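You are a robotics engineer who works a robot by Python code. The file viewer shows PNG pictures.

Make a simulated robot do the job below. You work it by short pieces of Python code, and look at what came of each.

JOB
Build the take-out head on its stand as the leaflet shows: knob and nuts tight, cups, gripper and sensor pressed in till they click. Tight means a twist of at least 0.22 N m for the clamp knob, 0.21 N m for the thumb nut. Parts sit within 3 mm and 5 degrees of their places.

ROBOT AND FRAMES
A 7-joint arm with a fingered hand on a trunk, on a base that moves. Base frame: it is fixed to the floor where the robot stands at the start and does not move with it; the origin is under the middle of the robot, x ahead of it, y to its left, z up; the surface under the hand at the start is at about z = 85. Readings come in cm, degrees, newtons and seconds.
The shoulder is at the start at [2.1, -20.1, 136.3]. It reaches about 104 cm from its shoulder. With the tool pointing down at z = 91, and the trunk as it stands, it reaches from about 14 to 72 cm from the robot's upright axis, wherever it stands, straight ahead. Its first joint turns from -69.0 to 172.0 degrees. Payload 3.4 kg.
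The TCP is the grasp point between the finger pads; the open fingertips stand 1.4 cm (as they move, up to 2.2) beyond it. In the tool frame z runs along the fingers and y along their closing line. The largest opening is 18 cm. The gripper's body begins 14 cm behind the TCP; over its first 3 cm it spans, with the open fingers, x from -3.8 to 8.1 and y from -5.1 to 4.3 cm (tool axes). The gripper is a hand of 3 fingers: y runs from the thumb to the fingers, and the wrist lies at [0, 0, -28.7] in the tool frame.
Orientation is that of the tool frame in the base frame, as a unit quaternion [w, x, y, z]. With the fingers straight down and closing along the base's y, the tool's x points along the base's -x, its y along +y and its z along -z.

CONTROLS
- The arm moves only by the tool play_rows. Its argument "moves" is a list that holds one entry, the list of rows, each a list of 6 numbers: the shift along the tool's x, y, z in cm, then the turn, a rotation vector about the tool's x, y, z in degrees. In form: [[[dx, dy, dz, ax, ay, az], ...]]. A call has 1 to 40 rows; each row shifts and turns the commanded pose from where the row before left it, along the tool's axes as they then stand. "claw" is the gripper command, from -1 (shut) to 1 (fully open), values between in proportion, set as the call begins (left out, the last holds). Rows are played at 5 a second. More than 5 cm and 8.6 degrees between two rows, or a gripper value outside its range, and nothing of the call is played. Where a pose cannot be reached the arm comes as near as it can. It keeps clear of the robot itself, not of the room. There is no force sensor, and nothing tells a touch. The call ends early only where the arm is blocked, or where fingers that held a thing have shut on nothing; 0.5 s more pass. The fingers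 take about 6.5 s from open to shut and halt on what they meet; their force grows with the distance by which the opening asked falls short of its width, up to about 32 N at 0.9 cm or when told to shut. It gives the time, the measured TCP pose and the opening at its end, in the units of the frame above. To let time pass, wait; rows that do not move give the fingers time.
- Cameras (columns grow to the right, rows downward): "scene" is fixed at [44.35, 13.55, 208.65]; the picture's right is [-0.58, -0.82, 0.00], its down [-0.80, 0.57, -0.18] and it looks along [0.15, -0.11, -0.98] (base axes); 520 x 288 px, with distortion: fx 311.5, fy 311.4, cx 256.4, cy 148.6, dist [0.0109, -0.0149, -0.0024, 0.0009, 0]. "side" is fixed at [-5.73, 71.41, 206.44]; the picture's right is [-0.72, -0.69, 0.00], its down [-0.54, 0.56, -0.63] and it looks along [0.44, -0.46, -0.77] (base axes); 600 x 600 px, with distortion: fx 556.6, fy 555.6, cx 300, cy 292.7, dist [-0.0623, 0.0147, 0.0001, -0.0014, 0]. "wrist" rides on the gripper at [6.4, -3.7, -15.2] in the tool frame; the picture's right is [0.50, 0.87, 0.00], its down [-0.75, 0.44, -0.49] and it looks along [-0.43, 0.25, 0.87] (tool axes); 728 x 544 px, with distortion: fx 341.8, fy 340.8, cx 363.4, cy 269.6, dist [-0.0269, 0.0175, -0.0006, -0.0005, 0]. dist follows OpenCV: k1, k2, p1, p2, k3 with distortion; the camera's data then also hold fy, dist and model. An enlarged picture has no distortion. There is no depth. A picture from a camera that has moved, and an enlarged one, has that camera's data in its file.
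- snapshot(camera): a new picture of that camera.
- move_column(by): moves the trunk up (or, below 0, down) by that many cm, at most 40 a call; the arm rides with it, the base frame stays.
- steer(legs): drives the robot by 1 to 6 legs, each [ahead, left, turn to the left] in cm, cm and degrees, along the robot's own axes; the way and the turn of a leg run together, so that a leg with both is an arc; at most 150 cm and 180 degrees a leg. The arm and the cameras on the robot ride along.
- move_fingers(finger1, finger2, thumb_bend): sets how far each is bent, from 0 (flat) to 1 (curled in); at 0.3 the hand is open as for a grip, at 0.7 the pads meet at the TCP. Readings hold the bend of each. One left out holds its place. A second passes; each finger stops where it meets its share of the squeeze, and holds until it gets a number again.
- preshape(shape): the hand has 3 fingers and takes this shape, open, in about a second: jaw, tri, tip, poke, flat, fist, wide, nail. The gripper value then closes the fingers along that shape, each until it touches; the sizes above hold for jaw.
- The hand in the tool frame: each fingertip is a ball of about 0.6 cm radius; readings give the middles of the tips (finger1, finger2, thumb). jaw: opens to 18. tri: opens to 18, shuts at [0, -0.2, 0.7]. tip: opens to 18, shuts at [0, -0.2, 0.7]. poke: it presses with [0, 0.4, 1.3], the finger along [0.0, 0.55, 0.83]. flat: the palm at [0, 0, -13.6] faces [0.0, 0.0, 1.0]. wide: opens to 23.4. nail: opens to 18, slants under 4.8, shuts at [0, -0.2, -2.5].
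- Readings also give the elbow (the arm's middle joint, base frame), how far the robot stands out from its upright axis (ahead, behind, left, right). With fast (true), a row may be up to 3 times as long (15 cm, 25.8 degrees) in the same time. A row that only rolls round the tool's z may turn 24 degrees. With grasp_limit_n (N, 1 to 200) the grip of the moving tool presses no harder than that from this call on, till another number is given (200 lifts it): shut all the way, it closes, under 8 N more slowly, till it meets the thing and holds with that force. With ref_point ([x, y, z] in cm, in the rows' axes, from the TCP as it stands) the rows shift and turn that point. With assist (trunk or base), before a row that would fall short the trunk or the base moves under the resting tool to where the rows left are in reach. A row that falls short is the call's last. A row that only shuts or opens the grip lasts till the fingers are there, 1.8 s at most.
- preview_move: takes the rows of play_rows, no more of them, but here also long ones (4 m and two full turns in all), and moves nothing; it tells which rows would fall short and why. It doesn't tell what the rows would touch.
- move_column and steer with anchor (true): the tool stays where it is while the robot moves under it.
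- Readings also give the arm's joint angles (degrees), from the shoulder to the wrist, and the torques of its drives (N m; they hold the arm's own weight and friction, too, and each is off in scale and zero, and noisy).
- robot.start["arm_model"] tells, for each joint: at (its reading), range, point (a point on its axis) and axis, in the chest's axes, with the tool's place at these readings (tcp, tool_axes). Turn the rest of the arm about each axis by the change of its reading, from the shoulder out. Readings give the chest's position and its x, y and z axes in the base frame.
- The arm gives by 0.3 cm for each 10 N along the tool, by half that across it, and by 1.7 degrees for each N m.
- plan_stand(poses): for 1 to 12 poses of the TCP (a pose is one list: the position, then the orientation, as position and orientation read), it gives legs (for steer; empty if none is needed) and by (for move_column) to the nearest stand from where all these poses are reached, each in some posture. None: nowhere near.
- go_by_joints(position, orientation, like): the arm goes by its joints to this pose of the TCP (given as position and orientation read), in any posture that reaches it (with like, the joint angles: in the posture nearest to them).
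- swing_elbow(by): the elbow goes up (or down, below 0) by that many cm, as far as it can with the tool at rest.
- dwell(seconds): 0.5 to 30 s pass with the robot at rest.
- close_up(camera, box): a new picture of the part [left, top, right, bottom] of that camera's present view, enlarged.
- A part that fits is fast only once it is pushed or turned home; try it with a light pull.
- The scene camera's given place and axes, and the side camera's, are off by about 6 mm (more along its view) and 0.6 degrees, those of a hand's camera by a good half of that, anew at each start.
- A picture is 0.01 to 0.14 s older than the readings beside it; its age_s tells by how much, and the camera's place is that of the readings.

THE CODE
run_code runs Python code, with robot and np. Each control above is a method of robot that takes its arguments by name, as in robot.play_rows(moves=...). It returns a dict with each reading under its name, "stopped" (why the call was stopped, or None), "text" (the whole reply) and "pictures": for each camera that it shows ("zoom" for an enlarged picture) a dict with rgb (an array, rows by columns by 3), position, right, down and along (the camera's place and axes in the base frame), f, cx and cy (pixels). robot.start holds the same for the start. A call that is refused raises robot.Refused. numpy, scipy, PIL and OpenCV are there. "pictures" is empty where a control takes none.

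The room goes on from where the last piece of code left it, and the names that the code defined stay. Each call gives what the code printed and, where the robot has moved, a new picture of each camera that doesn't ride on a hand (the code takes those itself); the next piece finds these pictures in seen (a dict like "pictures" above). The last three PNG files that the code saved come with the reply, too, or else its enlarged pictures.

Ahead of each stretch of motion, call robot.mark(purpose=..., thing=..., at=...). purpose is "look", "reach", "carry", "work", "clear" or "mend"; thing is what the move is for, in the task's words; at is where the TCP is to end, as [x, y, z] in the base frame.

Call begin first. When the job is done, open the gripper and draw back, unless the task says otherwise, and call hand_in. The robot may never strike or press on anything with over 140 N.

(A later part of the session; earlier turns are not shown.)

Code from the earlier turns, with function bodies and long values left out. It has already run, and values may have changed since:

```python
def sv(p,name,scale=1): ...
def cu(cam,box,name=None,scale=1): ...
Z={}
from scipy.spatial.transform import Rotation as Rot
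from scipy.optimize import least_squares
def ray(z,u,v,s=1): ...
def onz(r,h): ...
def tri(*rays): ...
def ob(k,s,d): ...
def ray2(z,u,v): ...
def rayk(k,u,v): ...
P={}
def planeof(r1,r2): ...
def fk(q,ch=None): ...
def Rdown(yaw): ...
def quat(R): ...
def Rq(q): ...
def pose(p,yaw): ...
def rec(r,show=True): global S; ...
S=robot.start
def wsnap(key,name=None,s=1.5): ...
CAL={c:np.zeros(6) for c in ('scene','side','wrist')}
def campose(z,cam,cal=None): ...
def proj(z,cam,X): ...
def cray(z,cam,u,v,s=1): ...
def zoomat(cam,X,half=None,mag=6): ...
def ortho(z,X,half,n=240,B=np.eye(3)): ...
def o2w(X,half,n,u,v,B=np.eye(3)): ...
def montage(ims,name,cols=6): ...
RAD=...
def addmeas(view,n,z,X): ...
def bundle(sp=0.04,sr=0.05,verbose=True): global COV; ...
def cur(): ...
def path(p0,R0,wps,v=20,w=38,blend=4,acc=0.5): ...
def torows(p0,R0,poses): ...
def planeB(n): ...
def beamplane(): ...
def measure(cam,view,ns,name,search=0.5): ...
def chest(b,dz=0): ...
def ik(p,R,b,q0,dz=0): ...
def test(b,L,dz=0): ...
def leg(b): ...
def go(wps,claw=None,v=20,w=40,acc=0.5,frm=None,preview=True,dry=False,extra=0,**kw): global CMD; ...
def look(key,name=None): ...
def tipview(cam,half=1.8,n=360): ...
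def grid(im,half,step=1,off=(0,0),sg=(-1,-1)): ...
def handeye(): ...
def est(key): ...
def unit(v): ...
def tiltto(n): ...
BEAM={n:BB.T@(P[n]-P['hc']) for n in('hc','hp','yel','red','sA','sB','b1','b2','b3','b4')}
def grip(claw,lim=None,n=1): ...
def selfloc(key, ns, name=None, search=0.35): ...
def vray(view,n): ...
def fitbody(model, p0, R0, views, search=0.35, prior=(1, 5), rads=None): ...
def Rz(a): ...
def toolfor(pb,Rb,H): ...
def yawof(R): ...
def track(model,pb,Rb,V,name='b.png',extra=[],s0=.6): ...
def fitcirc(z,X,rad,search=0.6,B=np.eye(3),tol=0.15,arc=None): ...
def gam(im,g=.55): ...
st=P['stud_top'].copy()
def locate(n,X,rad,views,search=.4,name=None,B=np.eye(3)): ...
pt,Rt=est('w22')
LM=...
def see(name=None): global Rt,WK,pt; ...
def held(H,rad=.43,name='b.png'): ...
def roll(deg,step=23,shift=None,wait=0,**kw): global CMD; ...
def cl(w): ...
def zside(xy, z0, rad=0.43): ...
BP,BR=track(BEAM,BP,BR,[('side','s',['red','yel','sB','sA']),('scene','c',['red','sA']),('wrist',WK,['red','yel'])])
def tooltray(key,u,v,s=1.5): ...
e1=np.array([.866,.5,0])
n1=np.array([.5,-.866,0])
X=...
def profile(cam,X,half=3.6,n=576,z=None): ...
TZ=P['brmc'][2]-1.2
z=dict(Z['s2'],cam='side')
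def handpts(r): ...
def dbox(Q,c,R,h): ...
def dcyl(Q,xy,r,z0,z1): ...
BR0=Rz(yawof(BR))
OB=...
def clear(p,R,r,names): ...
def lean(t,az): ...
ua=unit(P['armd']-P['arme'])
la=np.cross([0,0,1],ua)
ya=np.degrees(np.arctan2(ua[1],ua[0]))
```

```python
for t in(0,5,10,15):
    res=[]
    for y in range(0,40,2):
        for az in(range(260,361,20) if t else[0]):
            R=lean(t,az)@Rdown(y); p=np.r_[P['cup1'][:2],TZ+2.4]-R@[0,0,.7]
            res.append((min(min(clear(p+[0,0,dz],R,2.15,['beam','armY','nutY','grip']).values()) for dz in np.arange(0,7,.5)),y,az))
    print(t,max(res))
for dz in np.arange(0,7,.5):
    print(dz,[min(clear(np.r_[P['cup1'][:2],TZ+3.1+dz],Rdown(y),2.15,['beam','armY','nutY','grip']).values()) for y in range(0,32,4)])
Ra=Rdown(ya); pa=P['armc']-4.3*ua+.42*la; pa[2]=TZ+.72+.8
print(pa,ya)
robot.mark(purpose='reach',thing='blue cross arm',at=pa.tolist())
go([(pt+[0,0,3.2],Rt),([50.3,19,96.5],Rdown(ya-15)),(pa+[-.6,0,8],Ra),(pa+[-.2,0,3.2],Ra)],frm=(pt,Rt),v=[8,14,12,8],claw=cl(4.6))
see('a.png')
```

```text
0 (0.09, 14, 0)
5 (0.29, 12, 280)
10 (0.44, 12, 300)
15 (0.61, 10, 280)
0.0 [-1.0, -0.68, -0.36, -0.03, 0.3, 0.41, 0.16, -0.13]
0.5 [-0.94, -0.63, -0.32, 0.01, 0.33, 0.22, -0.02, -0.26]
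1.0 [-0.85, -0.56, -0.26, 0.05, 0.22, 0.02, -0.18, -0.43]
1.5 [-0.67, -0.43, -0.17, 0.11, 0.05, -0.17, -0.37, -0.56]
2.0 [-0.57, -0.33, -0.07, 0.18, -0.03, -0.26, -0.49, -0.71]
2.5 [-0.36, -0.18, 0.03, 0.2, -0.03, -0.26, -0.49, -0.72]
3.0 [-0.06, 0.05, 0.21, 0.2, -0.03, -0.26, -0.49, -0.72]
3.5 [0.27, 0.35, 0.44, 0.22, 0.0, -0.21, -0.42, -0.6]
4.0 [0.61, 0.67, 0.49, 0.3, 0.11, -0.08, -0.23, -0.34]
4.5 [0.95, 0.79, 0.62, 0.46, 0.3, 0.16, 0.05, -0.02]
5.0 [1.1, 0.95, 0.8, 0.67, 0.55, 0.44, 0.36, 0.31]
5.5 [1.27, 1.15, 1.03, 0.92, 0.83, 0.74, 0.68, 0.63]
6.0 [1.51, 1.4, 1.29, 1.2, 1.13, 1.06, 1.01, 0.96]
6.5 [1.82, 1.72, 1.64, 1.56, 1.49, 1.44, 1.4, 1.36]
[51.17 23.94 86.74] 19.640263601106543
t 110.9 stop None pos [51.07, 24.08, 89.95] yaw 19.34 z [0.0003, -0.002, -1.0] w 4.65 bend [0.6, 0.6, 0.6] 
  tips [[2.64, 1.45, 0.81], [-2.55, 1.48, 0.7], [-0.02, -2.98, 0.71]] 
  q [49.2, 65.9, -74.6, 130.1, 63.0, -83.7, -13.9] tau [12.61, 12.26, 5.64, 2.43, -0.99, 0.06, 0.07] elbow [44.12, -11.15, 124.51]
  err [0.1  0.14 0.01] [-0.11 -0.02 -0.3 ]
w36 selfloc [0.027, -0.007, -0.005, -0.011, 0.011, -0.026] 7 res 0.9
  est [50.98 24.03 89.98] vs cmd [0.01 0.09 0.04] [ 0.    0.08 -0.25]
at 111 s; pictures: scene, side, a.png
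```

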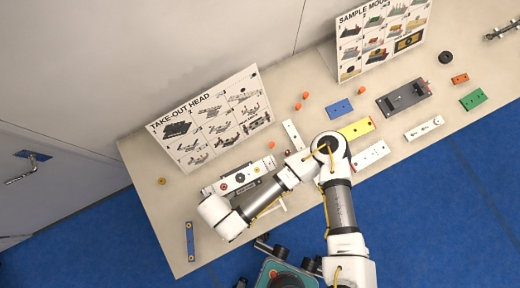

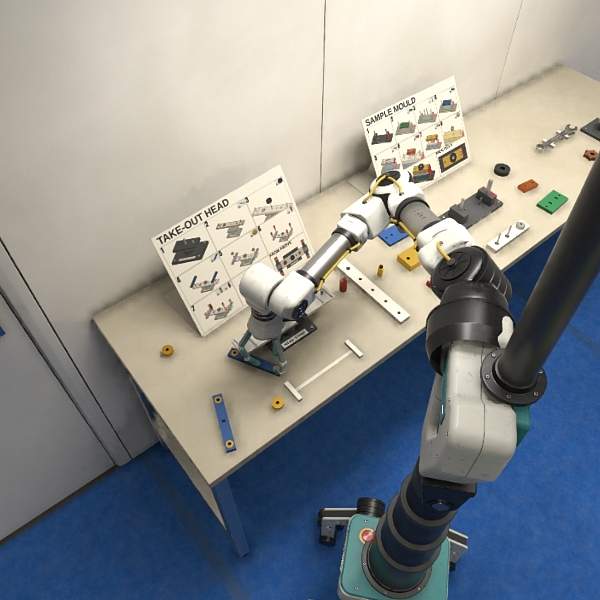

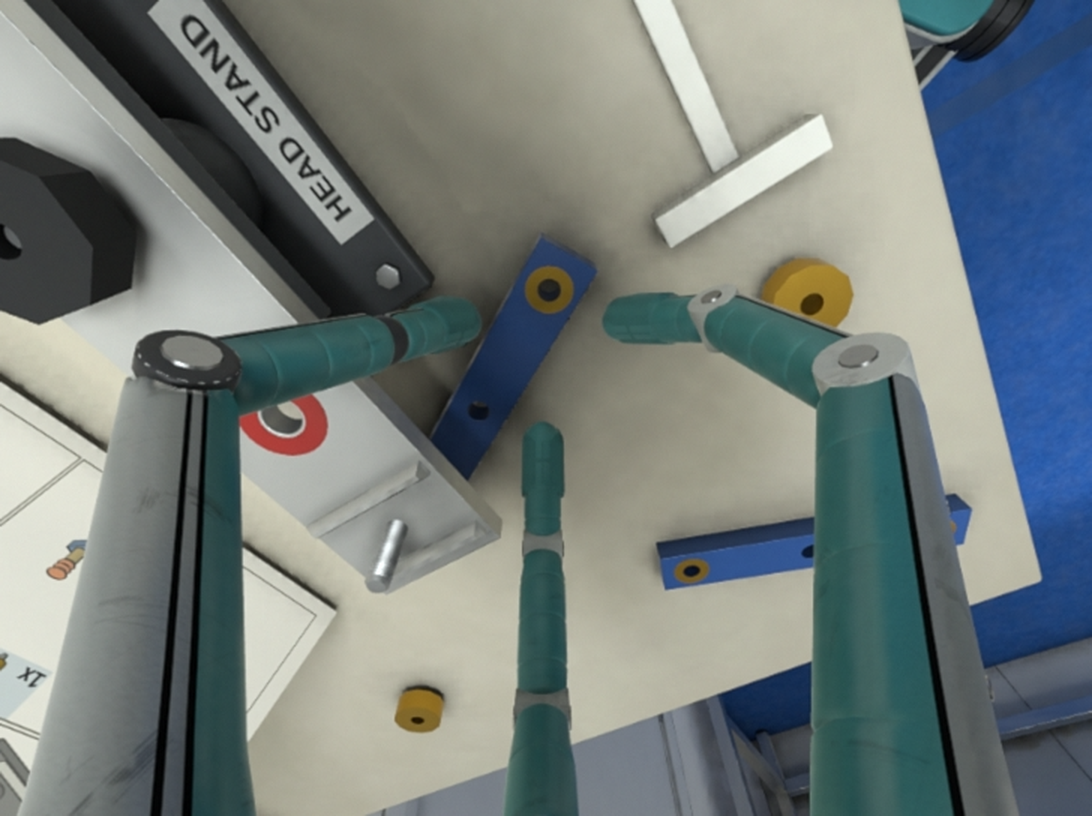

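```python
pa=P['armc']-4.1*ua+.78*la; pa[2]=TZ+.72+.66; print(clear(pa,Ra,2.95,['beam','foot']))
go([(pa,Ra)],frm=(pt,Rt),v=5,acc=.35)
see(); print('arm in tool',Rt.T@(P['armc']-pt))
ARM={'c':np.zeros(3),'e':np.array([-6,0,.03]),'d':np.array([6,0,.03])}; RAD.update(c=.475,e=.9,d=.9)
LM=[n for n in LM if n not in('armc','arme','armd')]
go([(pt-.3*la,Ra)],frm=(pt,Ra),v=1,acc=.1,claw=-1,grasp_limit_n=20,extra=6)
see('a.png')
pb,Rb=track(ARM,P['armc'],Rz(ya),[('wrist',WK,['c','e']),('side','s',['c','e','d'])])
for t in S['fingertips']: print(Rb.T@(pt+Rt@t-pb))
sv(zoomat('side',pt),'c.png',1.5)
```

```text
{'beam': 0.63, 'foot': 0.59}
t 112.5 stop None pos [51.31, 24.22, 86.61] yaw 19.34 z [0.0003, -0.002, -1.0] w 4.65 bend [0.6, 0.6, 0.6] 
  tips [[2.64, 1.45, 0.81], [-2.55, 1.48, 0.7], [-0.02, -2.98, 0.71]] 
  q [46.6, 63.9, -76.2, 126.5, 59.4, -80.9, -14.6] tau [12.49, 11.66, 5.52, 2.35, -1.01, 0.04, 0.0] elbow [44.52, -10.81, 123.0]
  err [ 0.08 -0.13  0.01] [-0.11 -0.02 -0.3 ]
w37 selfloc [0.101, -0.022, 0.005, -0.063, 0.086, 0.076] 7 res 1.9
  est [51.2  24.37 86.59] vs cmd [-0.04  0.02 -0.01] [-0.02  0.07 -0.24]
arm in tool [-4.13 -0.79  0.17]
t 114.7 stop None pos [51.36, 23.99, 86.65] yaw 19.34 z [0.0003, -0.002, -1.0] w 2.46 bend [0.65, 0.69, 0.62] 
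  tips [[1.48, 0.92, 0.59], [-0.41, 0.65, 0.8], [0.08, -2.45, 0.83]] 
  q [46.5, 64.3, -76.1, 126.6, 59.5, -80.6, -14.9] tau [13.0, 13.0, 5.84, 2.39, -1.0, 0.08, -0.04] elbow [44.16, -11.04, 122.78]
  err [ 0.06 -0.09  0.06] [-0.11 -0.02 -0.3 ]
w38 selfloc [0.129, -0.046, 0.042, -0.049, 0.066, 0.035] 5 res 2.2
  est [51.28 24.05 86.6 ] vs cmd [-0.02 -0.04  0.01] [-0.    0.05 -0.26]
rejected s _c 0.45795823925400353 0.00822866222328075
rejected s _e 0.8871117721401219 0.015002024229245278
body shift [0.014, 0.01, -0.029, -0.223, -0.298, -0.051] res 0.2
pose [55.3  24.6  86.38] yaw 21.52 n [-0.0156, 0.0278, 0.9995]
[-5.39  1.95 -0.28]
[-3.51  1.61 -0.52]
[-4.12 -1.46 -0.64]
at 115 s; pictures: scene, side, a.png, b.png, c.png
```

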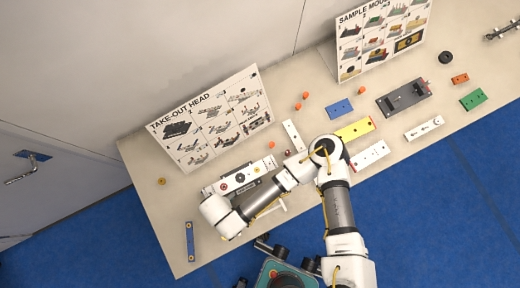

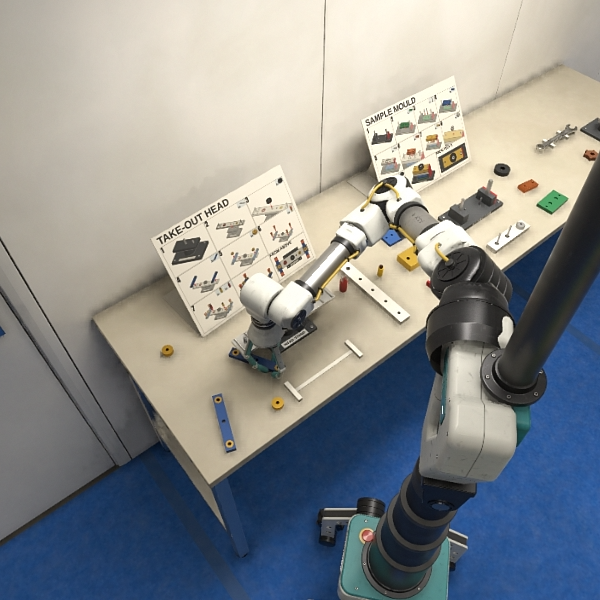

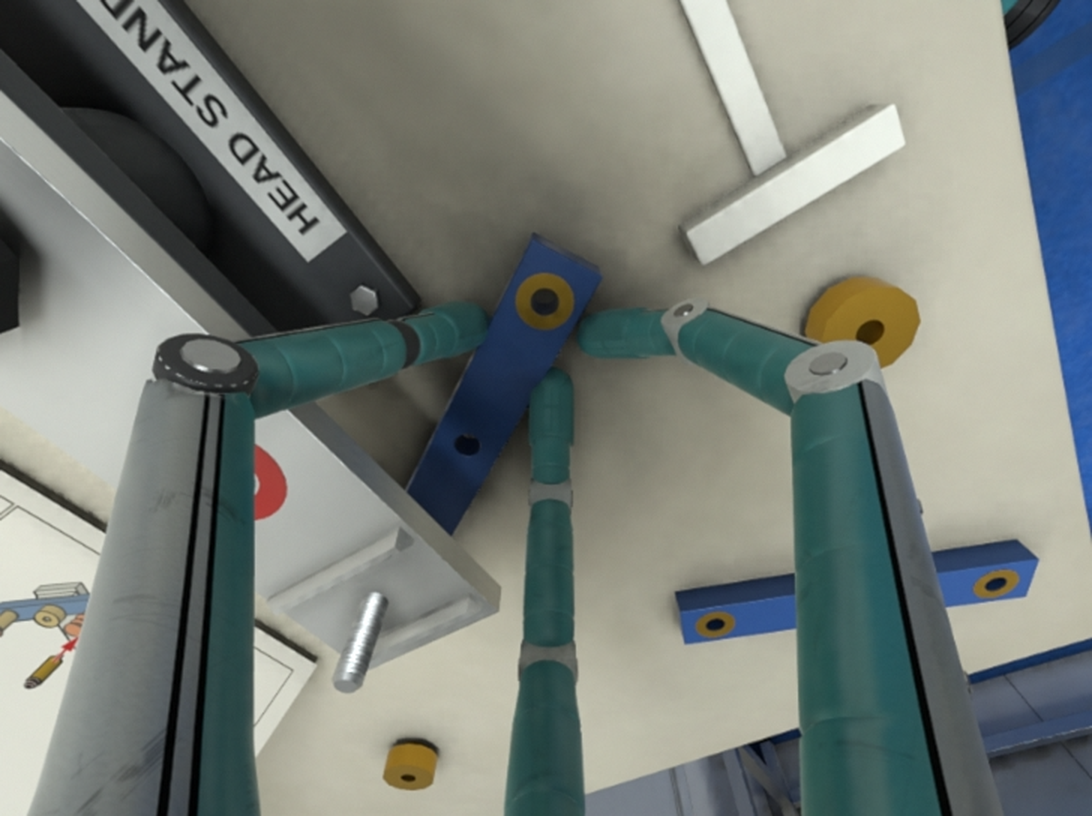

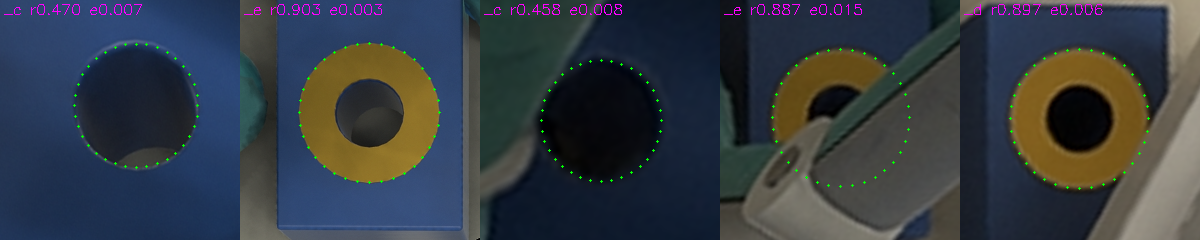

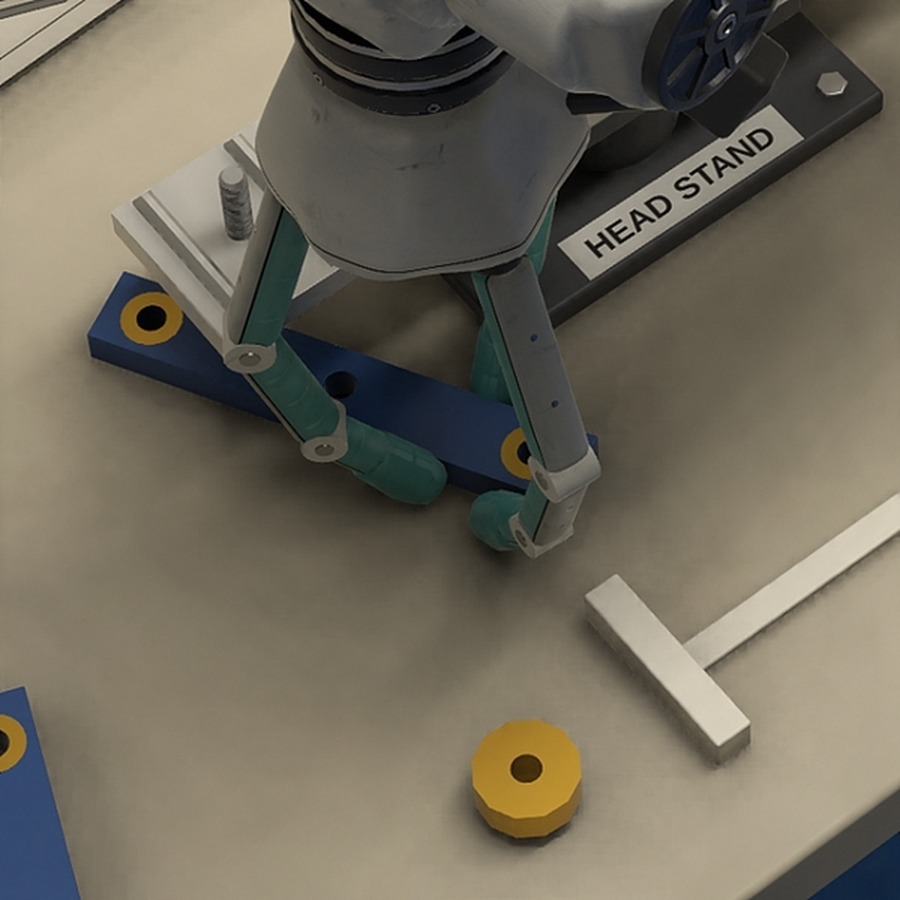

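```python
r=rec(robot.move_fingers(finger1=0.75))
see('a.png')
pb,Rb=track(ARM,pb,Rz(yawof(Rb)),[('wrist',WK,['c','e']),('side','s',['c','d'])])
for t in S['fingertips']: print(Rb.T@(pt+Rt@t-pb))
sv(dict(rgb=gam(zoomat('wrist',pt,3.5)['rgb'],.7)),'c.png')
```

```text
t 115.7 stop None pos [51.35, 24.0, 86.63] yaw 19.34 z [0.0003, -0.002, -1.0] w 1.66 bend [0.68, 0.71, 0.63] 
  tips [[1.0, 0.77, 0.39], [0.11, 0.86, 0.63], [-0.01, -2.16, 0.67]] 
  q [46.5, 64.3, -76.1, 126.6, 59.5, -80.6, -14.9] tau [14.06, 12.24, 5.89, 2.72, -1.0, -0.03, -0.01] elbow [44.16, -11.04, 122.78]
w39 selfloc [0.125, -0.061, 0.051, -0.034, 0.065, 0.041] 5 res 2.1
  est [51.27 24.05 86.58] vs cmd [-0.03 -0.03 -0.02] [ 0.    0.06 -0.25]
rejected w39 _c 0.41709321774093666 1
rejected s _c 0.45506226739692734 0.02190491477532836
rejected s _d 0.8421388973110427 0.03653066628685334
body shift [-0.0, -0.0, -0.0, 0.0, -0.0, -0.0] res 0.0
pose [55.18 24.58 86.36] yaw 21.45 n [-0.0013, -0.0005, 1.0]
[-4.81  1.74 -0.16]
[-3.91  1.8  -0.4 ]
[-3.9  -1.22 -0.44]
at 116 s; pictures: scene, side, a.png, b.png, c.png
```

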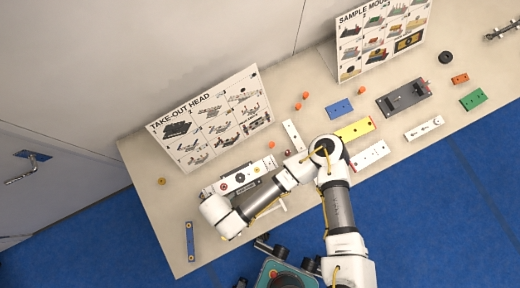

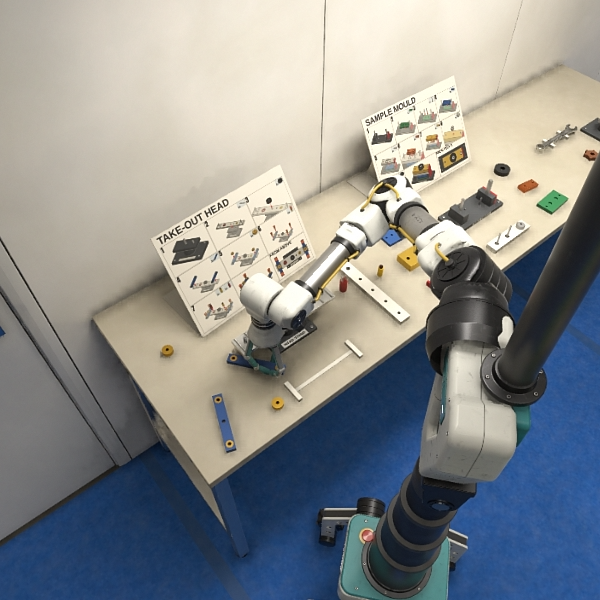

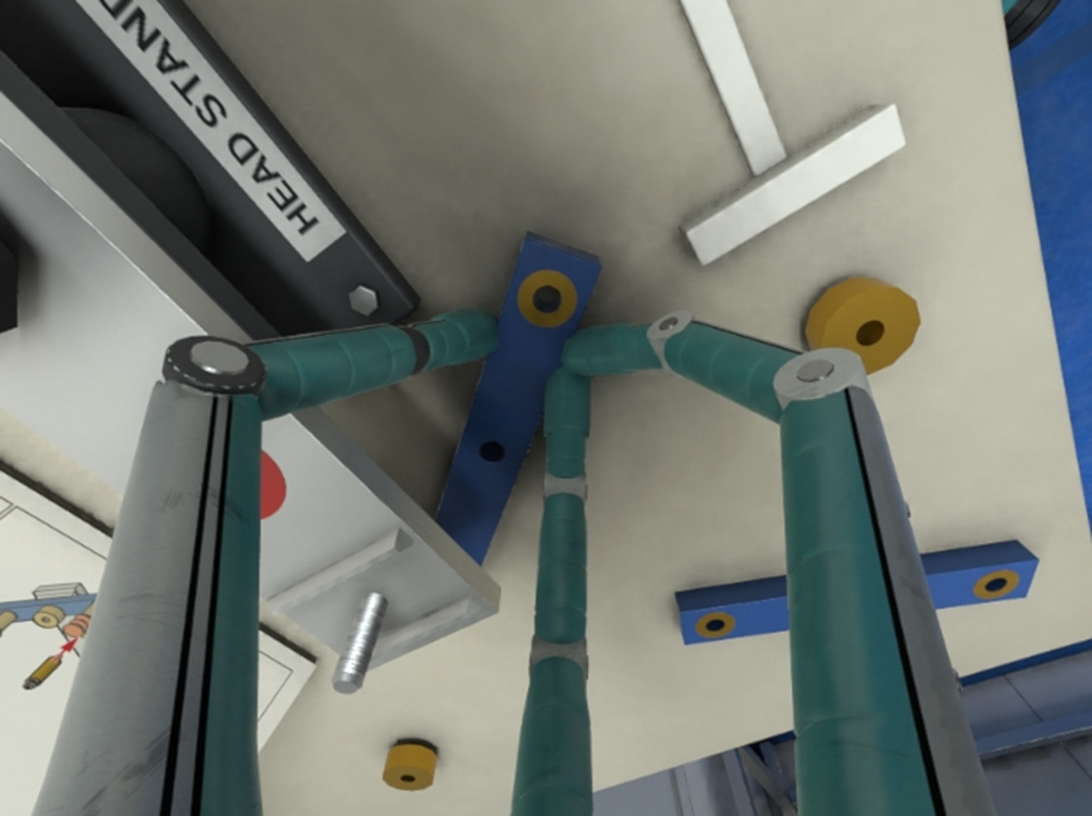

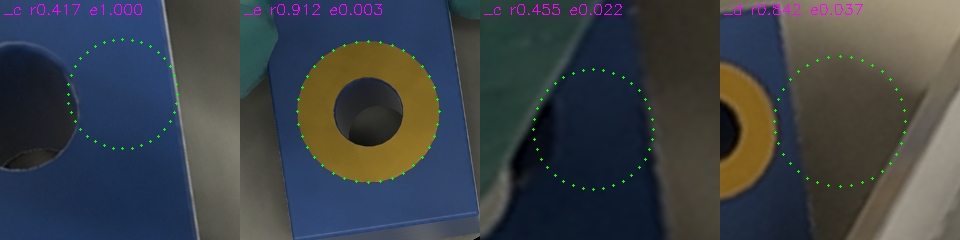

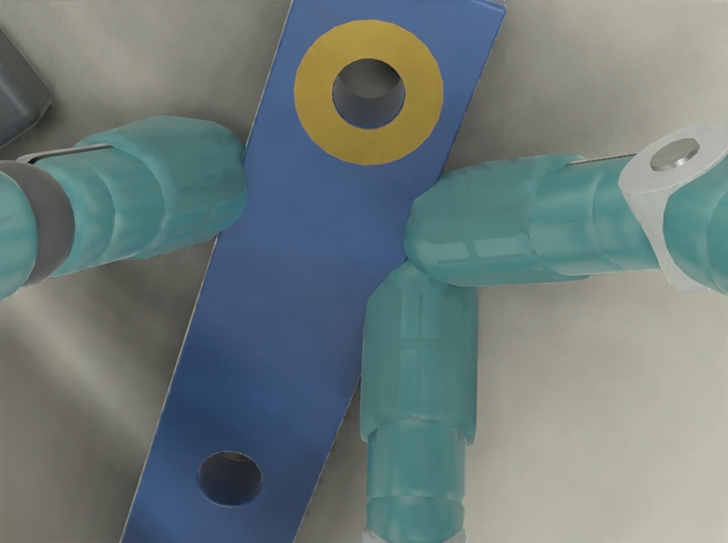

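```python
def arm_from(key,c,e,z):
    c=onz(cray(Z[key],'wrist',*c,1.5),z); e=onz(cray(Z[key],'wrist',*e,1.5),z); d=c-e; return c,Rz(np.degrees(np.arctan2(d[1],d[0])))
pb,Rb=arm_from(WK,(491,452),(547,298),86.42)
pb,Rb=track(ARM,pb,Rb,[('wrist',WK,['c','e']),('side','s',['d'])])
for t in S['fingertips']: print(Rb.T@(pt+Rt@t-pb))
Rb=Rz(yawof(Rb)); HA=(Rt.T@(pb-pt),Rt.T@Rb); YA=yawof(BR)+90
robot.mark(purpose='carry',thing='blue cross arm',at=toolfor(P['BsB']-[0,0,1.5],Rz(YA),HA)[0].tolist())
go([(pt+[0,0,.9],Rt),toolfor([53,32.3,87.5],Rz(YA+3),HA)],frm=(pt,Rt),v=[3,7])
see('a.png')
pb,Rb=track(ARM,pt+Rt@HA[0],Rt@HA[1],[('wrist',WK,['c','e','d']),('side','s',['c','e','d']),('scene','c',['d'])],s0=.9)
for t in S['fingertips']: print(Rb.T@(pt+Rt@t-pb))
sv(zoomat('side',pt),'c.png',1.5)
```

```text
body shift [0.001, -0.001, -0.001, -0.136, -0.056, -0.012] res 0.1
pose [54.78 25.36 86.44] yaw 29.93 n [-0.0032, 0.0042, 1.0]
[-4.54  1.56 -0.24]
[-3.64  1.49 -0.48]
[-4.08 -1.51 -0.54]
t 118.6 stop None pos [49.34, 33.19, 87.53] yaw -14.82 z [-0.0042, -0.0015, -1.0] w 1.66 bend [0.68, 0.71, 0.63] 
  tips [[1.0, 0.77, 0.39], [0.11, 0.86, 0.63], [-0.01, -2.16, 0.67]] 
  q [47.4, 50.2, -73.4, 122.5, 58.5, -89.6, 25.1] tau [16.66, 7.86, 6.07, 2.98, -0.88, -0.05, -0.07] elbow [46.18, -3.0, 118.64]
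  err [-0.03 -0.02 -0.11] [-0.12  0.19  0.33]
w40 selfloc [0.009, -0.063, -0.041, 0.029, 0.014, -0.007] 4 res 1.1
  est [49.27 33.23 87.51] vs cmd [-0.1   0.02 -0.12] [-0.12  0.23  0.29]
rejected w40 _e 0.9090748271987869 0.009289343819278309
rejected w40 _d 0.8826458836035861 0.0288323610855477
rejected s _c 0.43440150742192 1
rejected s _e 0.8832235921723307 0.015820461838929347
rejected s _d 0.9049402569296552 1
body shift [-0.0, 0.006, 0.002, 0.001, 0.01, -0.052] res 0.0
pose [52.82 32.3  87.18] yaw -5.79 n [0.0073, 0.0017, 1.0]
[-4.5   1.48 -0.08]
[-3.6   1.43 -0.32]
[-3.96 -1.57 -0.36]
at 119 s; pictures: scene, side, a.png, b.png, c.png
```

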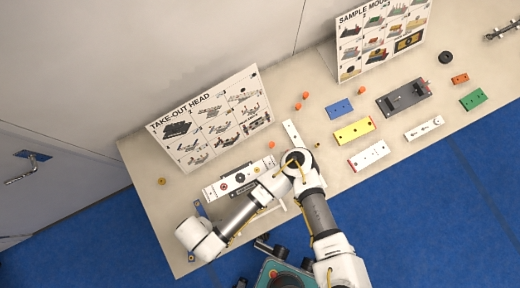

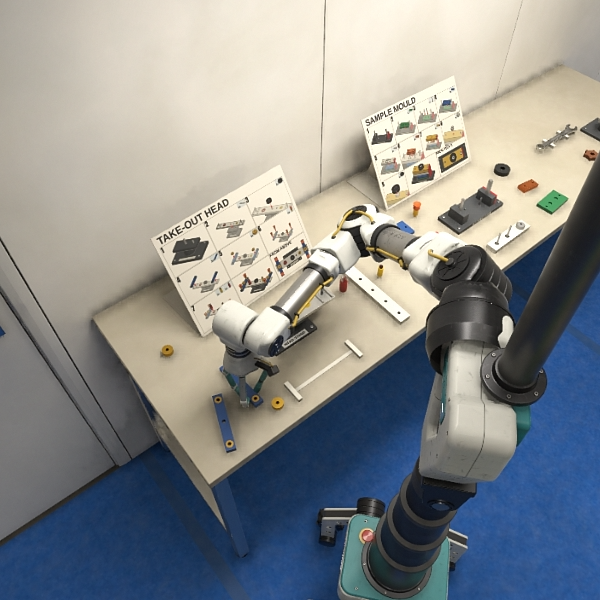

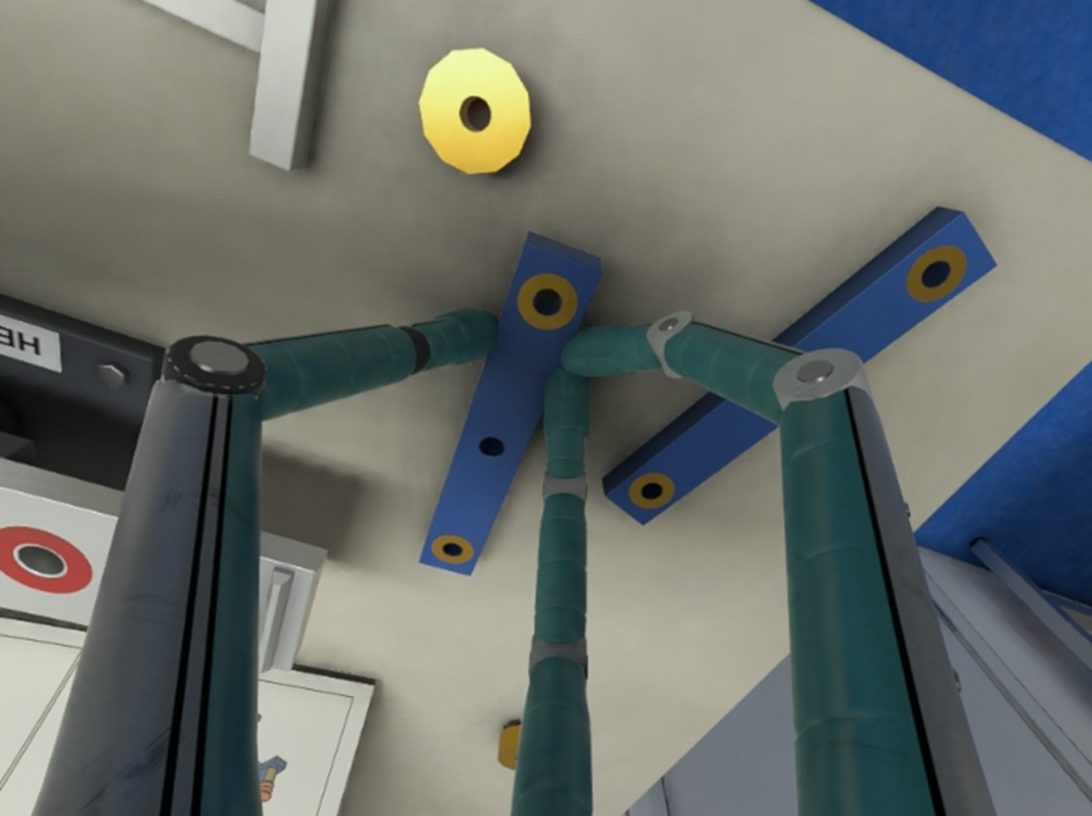

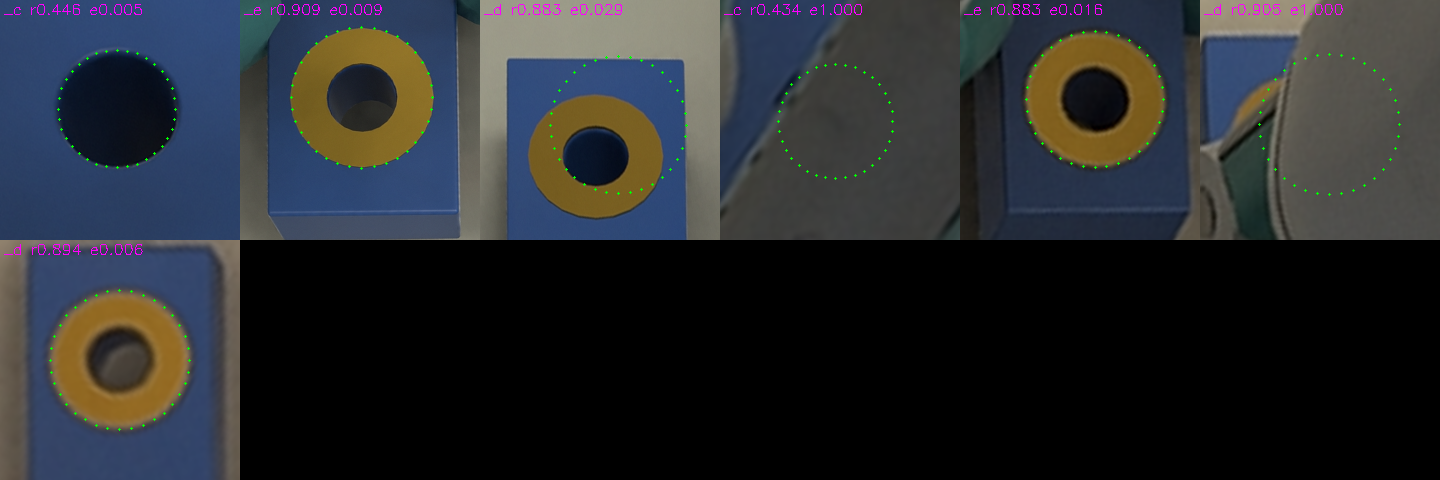

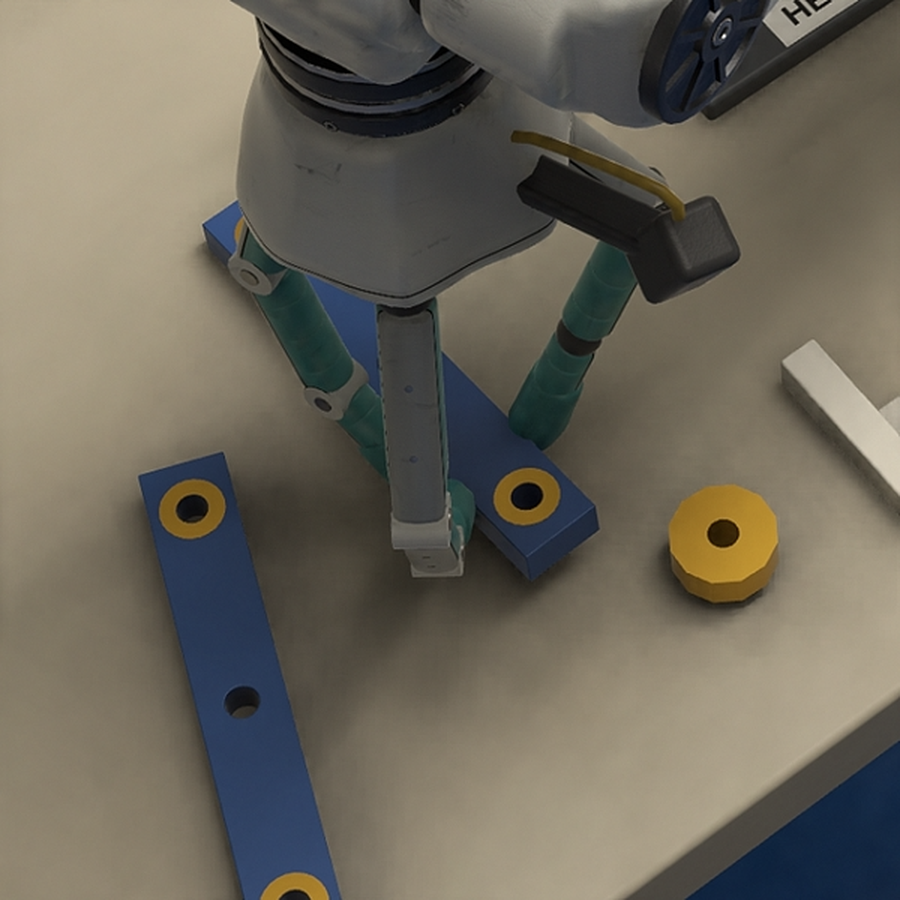

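```python
def arm_pnp(key,e,c,d):
    rs=[cray(Z[key],'wrist',*x,1.5) for x in(e,c,d)]; p0=onz(rs[1],pt[2]); dd=onz(rs[2],pt[2])-p0
    def RR(x): return Rz(x[3])@Rot.from_euler('y',x[4],degrees=True).as_matrix()
    s=least_squares(lambda x:np.concatenate([np.cross(x[:3]+RR(x)@ARM[n]-o,v) for n,(o,v) in zip('ecd',rs)]),np.r_[p0,np.degrees(np.arctan2(dd[1],dd[0])),0]); print(s.x); return s.x[:3],RR(s.x)
pb,Rb=arm_pnp(WK,(547,301),(491,447),(452,549))
pb,Rb=track(ARM,pb,Rb,[('wrist',WK,['c','e','d']),('side','s',['e']),('scene','c',['d'])])
for t in S['fingertips']: print(Rb.T@(pt+Rt@t-pb))
print('far bottom',(pb+Rb@[7.5,0,-1.2])[2]-TZ)
```

```text
[52.81 32.26 87.31 -4.71  5.98]
body shift [-0.0, -0.002, 0.001, 0.117, -0.013, -0.022] res 0.8
pose [52.9  32.3  87.07] yaw -4.81 n [0.0842, -0.0226, 0.9962]
[-4.54  1.55 -0.36]
[-3.63  1.48 -0.52]
[-4.03 -1.51 -0.54]
far bottom 0.007306682001072318
at 119 s; pictures: b.png
```

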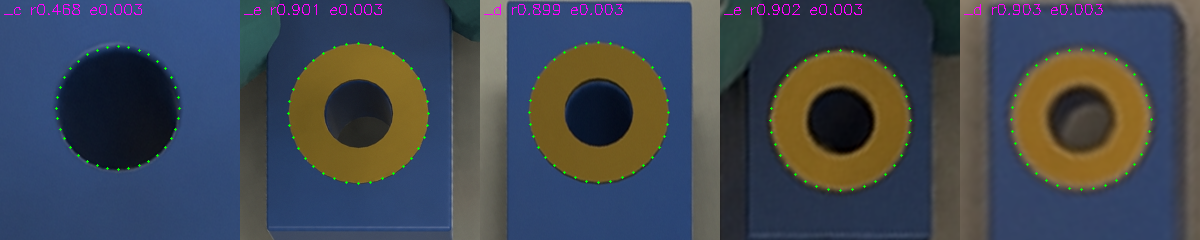

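```python
robot.mark(purpose='reach',thing='blue cross arm',at=[53,32.9,86.6])
go([(pt+[0,0,-.93],Rt)],frm=(pt,Rt),v=2.5,acc=.25)
grip(cl(5.3))
see()
Rb=Rz(yawof(Rb)); pb=np.r_[pb[:2],86.42]
pb,Rb=track(ARM,pb,Rb,[('wrist',WK,['c','e','d']),('side','s',['e']),('scene','c',['d'])],s0=.9); Rb=Rz(yawof(Rb))
Ra=Rdown(yawof(Rb)); pa=pb+Rb@[0,.65,0]; pa[2]=TZ+1.4; print(clear(pa,Ra,3.25,['beam','foot','sA']))
go([(pt+[0,0,1.6],Rt),(pa+[0,0,1.7],Ra),(pa,Ra)],frm=(pt,Rt),v=[5,7,4],acc=.25)
see('a.png'); print('arm in tool',Rt.T@(pb-pt))
```

```text
t 119.5 stop None pos [49.44, 33.11, 86.61] yaw -14.82 z [-0.0042, -0.0015, -1.0] w 1.66 bend [0.68, 0.71, 0.63] 
  tips [[1.0, 0.77, 0.39], [0.11, 0.86, 0.63], [-0.01, -2.16, 0.67]] 
  q [46.7, 50.2, -73.7, 121.8, 57.7, -88.8, 24.8] tau [15.58, 8.03, 6.03, 2.87, -1.07, 0.05, -0.06] elbow [45.87, -2.83, 118.17]
  err [ 0.17 -0.12  0.03] [ 0.   -0.03  0.04]
t 121.0 stop None pos [49.46, 33.05, 86.64] yaw -14.82 z [-0.0042, -0.0015, -1.0] w 5.33 bend [0.59, 0.58, 0.58] 
  tips [[2.75, 1.71, 0.76], [-2.8, 1.69, 0.79], [-0.01, -3.3, 0.64]] 
  q [46.7, 50.2, -73.8, 121.7, 57.7, -88.7, 24.7] tau [15.9, 8.56, 5.96, 2.97, -0.91, -0.02, -0.04] elbow [45.87, -2.83, 118.17]
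w41 selfloc [-0.1, 0.053, 0.051, -0.018, -0.026, -0.011] 4 res 1.7
  est [49.35 33.11 86.67] vs cmd [ 0.09 -0.11  0.09] [-0.04 -0.01  0.04]
body shift [-0.001, -0.001, 0.002, -0.278, 0.025, -0.001] res 0.7
pose [52.91 32.15 86.41] yaw -4.00 n [0.001, 0.0123, 0.9999]
{'beam': 2.53, 'foot': 7.17, 'sA': 4.93}
t 123.2 stop None pos [52.97, 32.94, 86.55] yaw -4.13 z [0.0059, -0.0022, -1.0] w 5.32 bend [0.59, 0.58, 0.58] 
  tips [[2.75, 1.71, 0.76], [-2.91, 1.54, 0.72], [-0.01, -3.3, 0.64]] 
  q [48.9, 50.5, -73.9, 117.1, 59.3, -87.0, 9.9] tau [16.16, 8.12, 5.95, 2.35, -1.0, 0.05, -0.03] elbow [46.5, -2.83, 119.17]
  err [ 0.02  0.14 -0.07] [-0.13 -0.34 -0.12]
w42 selfloc [-0.016, 0.114, 0.012, 0.041, 0.034, 0.057] 3 res 1.9
  est [52.96 32.83 86.56] vs cmd [ 0.    0.03 -0.06] [-0.14 -0.39 -0.25]
arm in tool [ 0.   -0.68  0.15]
at 123 s; pictures: scene, side, b.png, a.png
```

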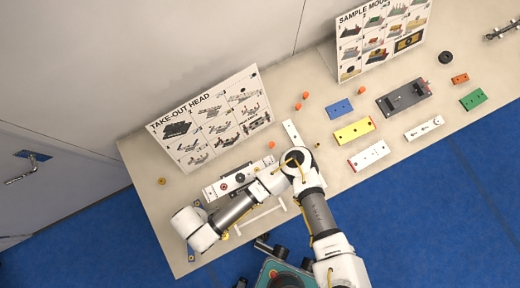

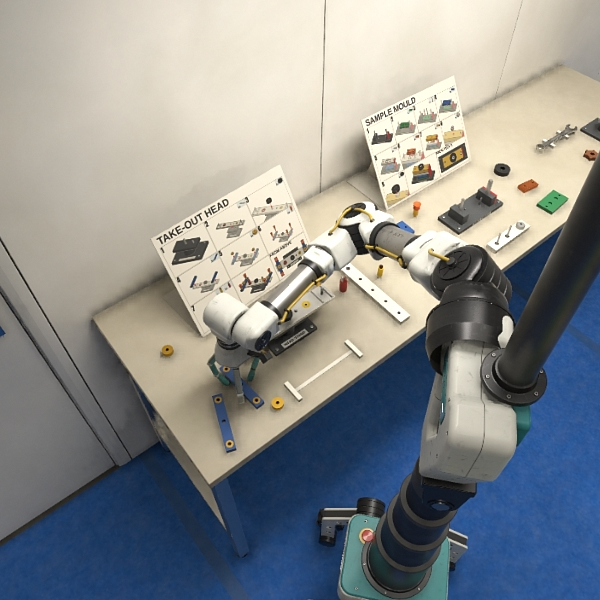

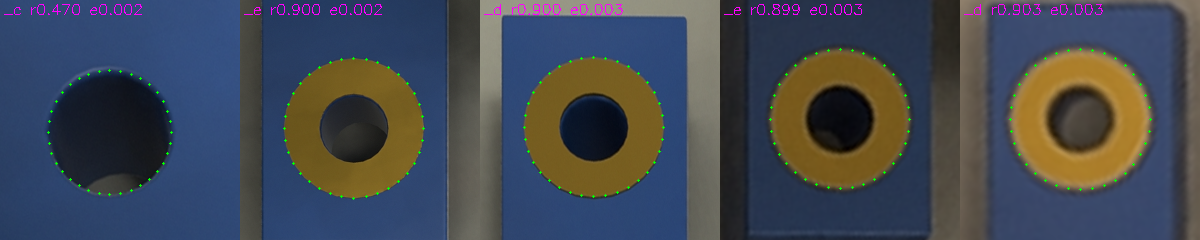

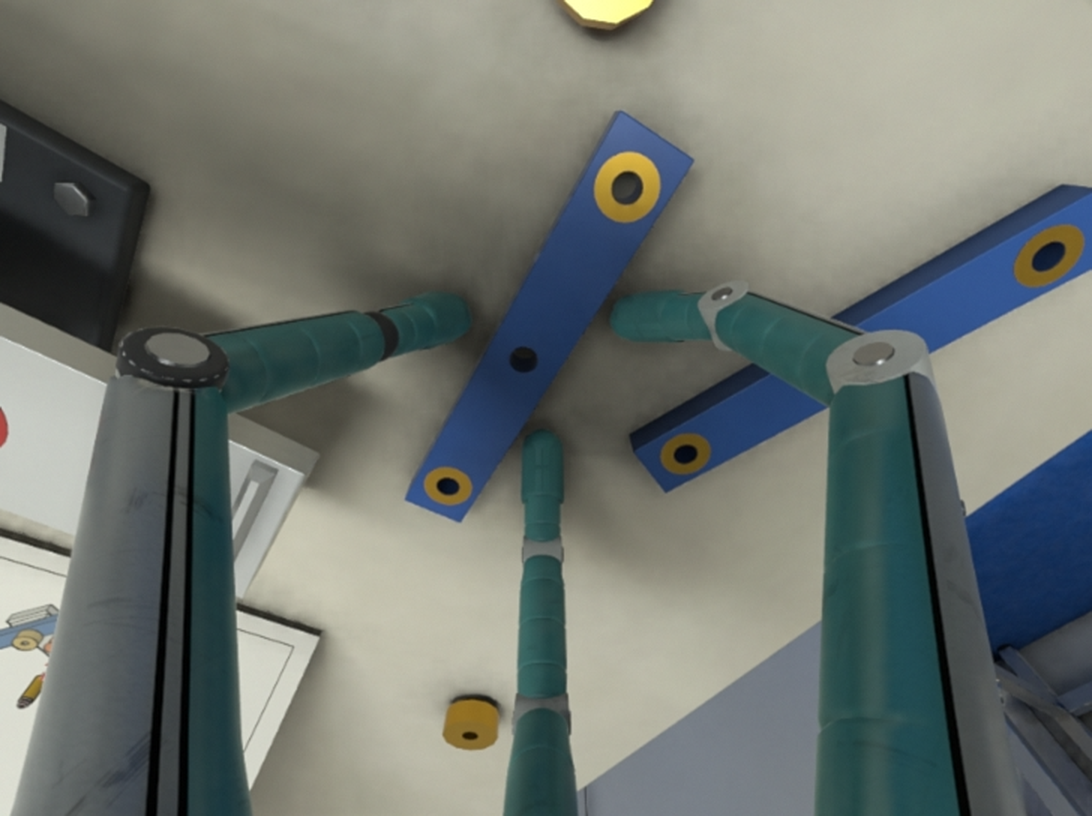

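```python
r=rec(robot.move_fingers(finger1=0.65,finger2=0.65,thumb_bend=0.66))
see('a.png')
pb,Rb=track(ARM,pb,Rb,[('wrist',WK,['c','e','d']),('side','s',['e','d']),('scene','c',['d'])],s0=.9)
for t in S['fingertips']: print(Rb.T@(pt+Rt@t-pb))
```

```text
t 124.4 stop None pos [53.07, 32.89, 86.68] yaw -4.13 z [0.0059, -0.0042, -1.0] w 1.94 bend [0.65, 0.65, 0.65] 
  tips [[1.39, 0.91, 0.66], [-1.45, 1.04, 0.69], [-0.03, -2.13, 0.91]] 
  q [49.0, 50.4, -73.9, 117.0, 59.4, -87.1, 9.9] tau [16.12, 8.21, 5.48, 2.43, -0.73, -0.03, -0.01] elbow [46.5, -2.83, 119.17]
w43 selfloc [-0.038, -0.047, -0.018, -0.009, 0.022, 0.034] 4 res 0.8
  est [52.94 32.86 86.62] vs cmd [-0.01  0.05 -0.  ] [-0.19 -0.35 -0.24]
body shift [0.001, 0.0, -0.001, 0.507, -0.034, 0.005] res 0.8
pose [52.9  32.27 86.45] yaw -4.00 n [-0.0, -0.0251, 0.9997]
[-1.39  1.49 -0.54]
[ 1.45  1.61 -0.55]
[ 0.02 -1.56 -0.69]
at 124 s; pictures: scene, side, a.png, b.png
```

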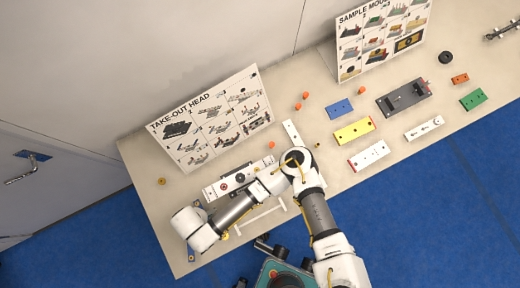

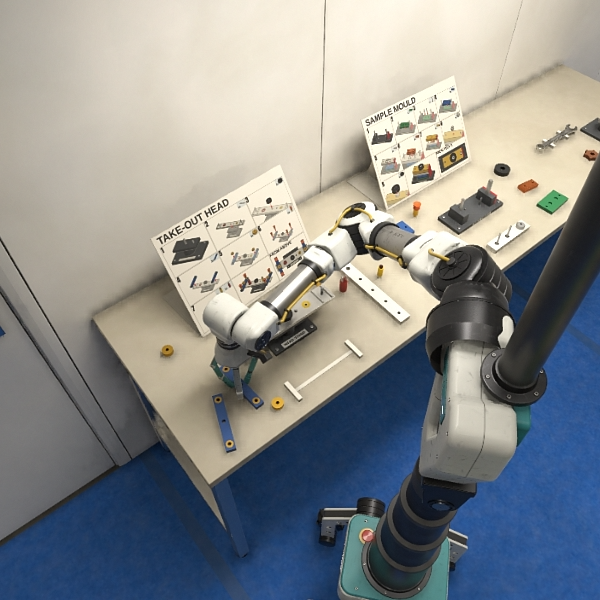

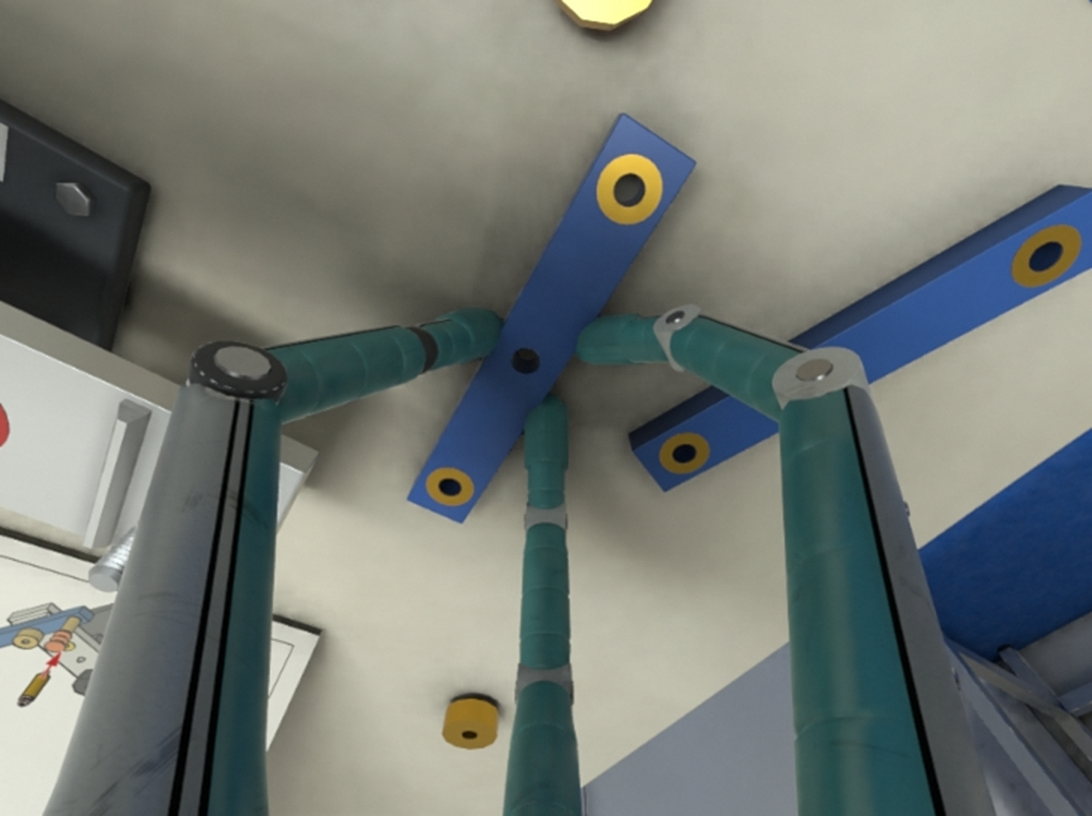

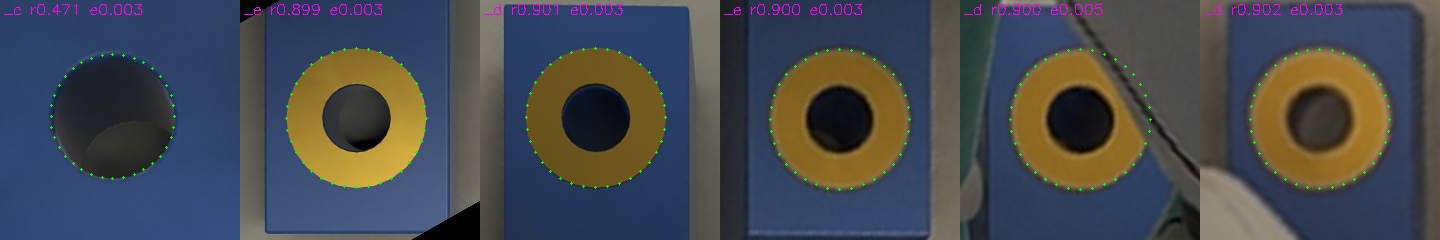

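```python
Rb=Rz(yawof(Rb)); HA=(Rt.T@(pb-pt),Rt.T@Rb)
T=P['BsB']; goal=toolfor(T+[0,0,1.7],Rz(YA),HA)
robot.mark(purpose='carry',thing='blue cross arm',at=(goal[0]-[0,0,2.8]).tolist())
go([(pt+[0,0.3,10.2],Rt),toolfor(T+[0,0,3],Rz(YA),HA),goal],frm=(pt,Rt),v=[12,18,4],acc=.4)
see('a.png')
VA=lambda:[('wrist',WK,['c','e','d']),('side','s',['c','e','d']),('scene','c',['e','d'])]
pb,Rb=track(ARM,pt+Rt@HA[0],Rt@HA[1],VA())
for t in S['fingertips']: print(Rb.T@(pt+Rt@t-pb))
print('stud in arm',Rb.T@(T-pb))
sv(zoomat('side',pt),'c.png',1.5)
```

```text
t 128.3 stop None pos [55.57, 0.71, 95.56] yaw -7.57 z [0.0021, 0.0019, -1.0] w 1.93 bend [0.65, 0.65, 0.65] 
  tips [[1.39, 0.91, 0.66], [-1.51, 0.9, 0.73], [0.01, -2.14, 1.04]] 
  q [45.1, 100.4, -70.8, 130.3, 78.2, -66.0, -16.6] tau [5.84, 20.11, 6.07, 0.18, -1.02, 0.06, -0.01] elbow [32.64, -24.2, 139.67]
  err [ 0.2   0.03 -0.23] [0.31 0.21 0.28]
w44 selfloc [0.001, -0.039, -0.03, 0.037, -0.054, -0.03] 4 res 0.9
  est [55.52  0.65 95.62] vs cmd [ 0.15 -0.04 -0.17] [0.24 0.12 0.28]
rejected w44 _d 0.9029048742381842 0.018098292498776446
rejected s _c 0.40133185078090344 0.014065771602652067
rejected s _e 0.877574111971869 0.019532784748585
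rejected s _d 0.8536752618188055 0.016319330447780497
rejected c _e 0.8028674790929964 1
rejected c _d 0.9142381681816591 1
body shift [-0.0, -0.001, 0.003, 0.0, 0.005, -0.029] res 0.0
pose [55.47 -0.02 95.43] yaw -8.77 n [0.0069, -0.0047, 1.0]
[-1.45  1.55 -0.49]
[ 1.45  1.6  -0.52]
[ 0.   -1.47 -0.84]
stud in arm [-0.17  0.09 -1.51]
at 128 s; pictures: scene, side, a.png, b.png, c.png
```

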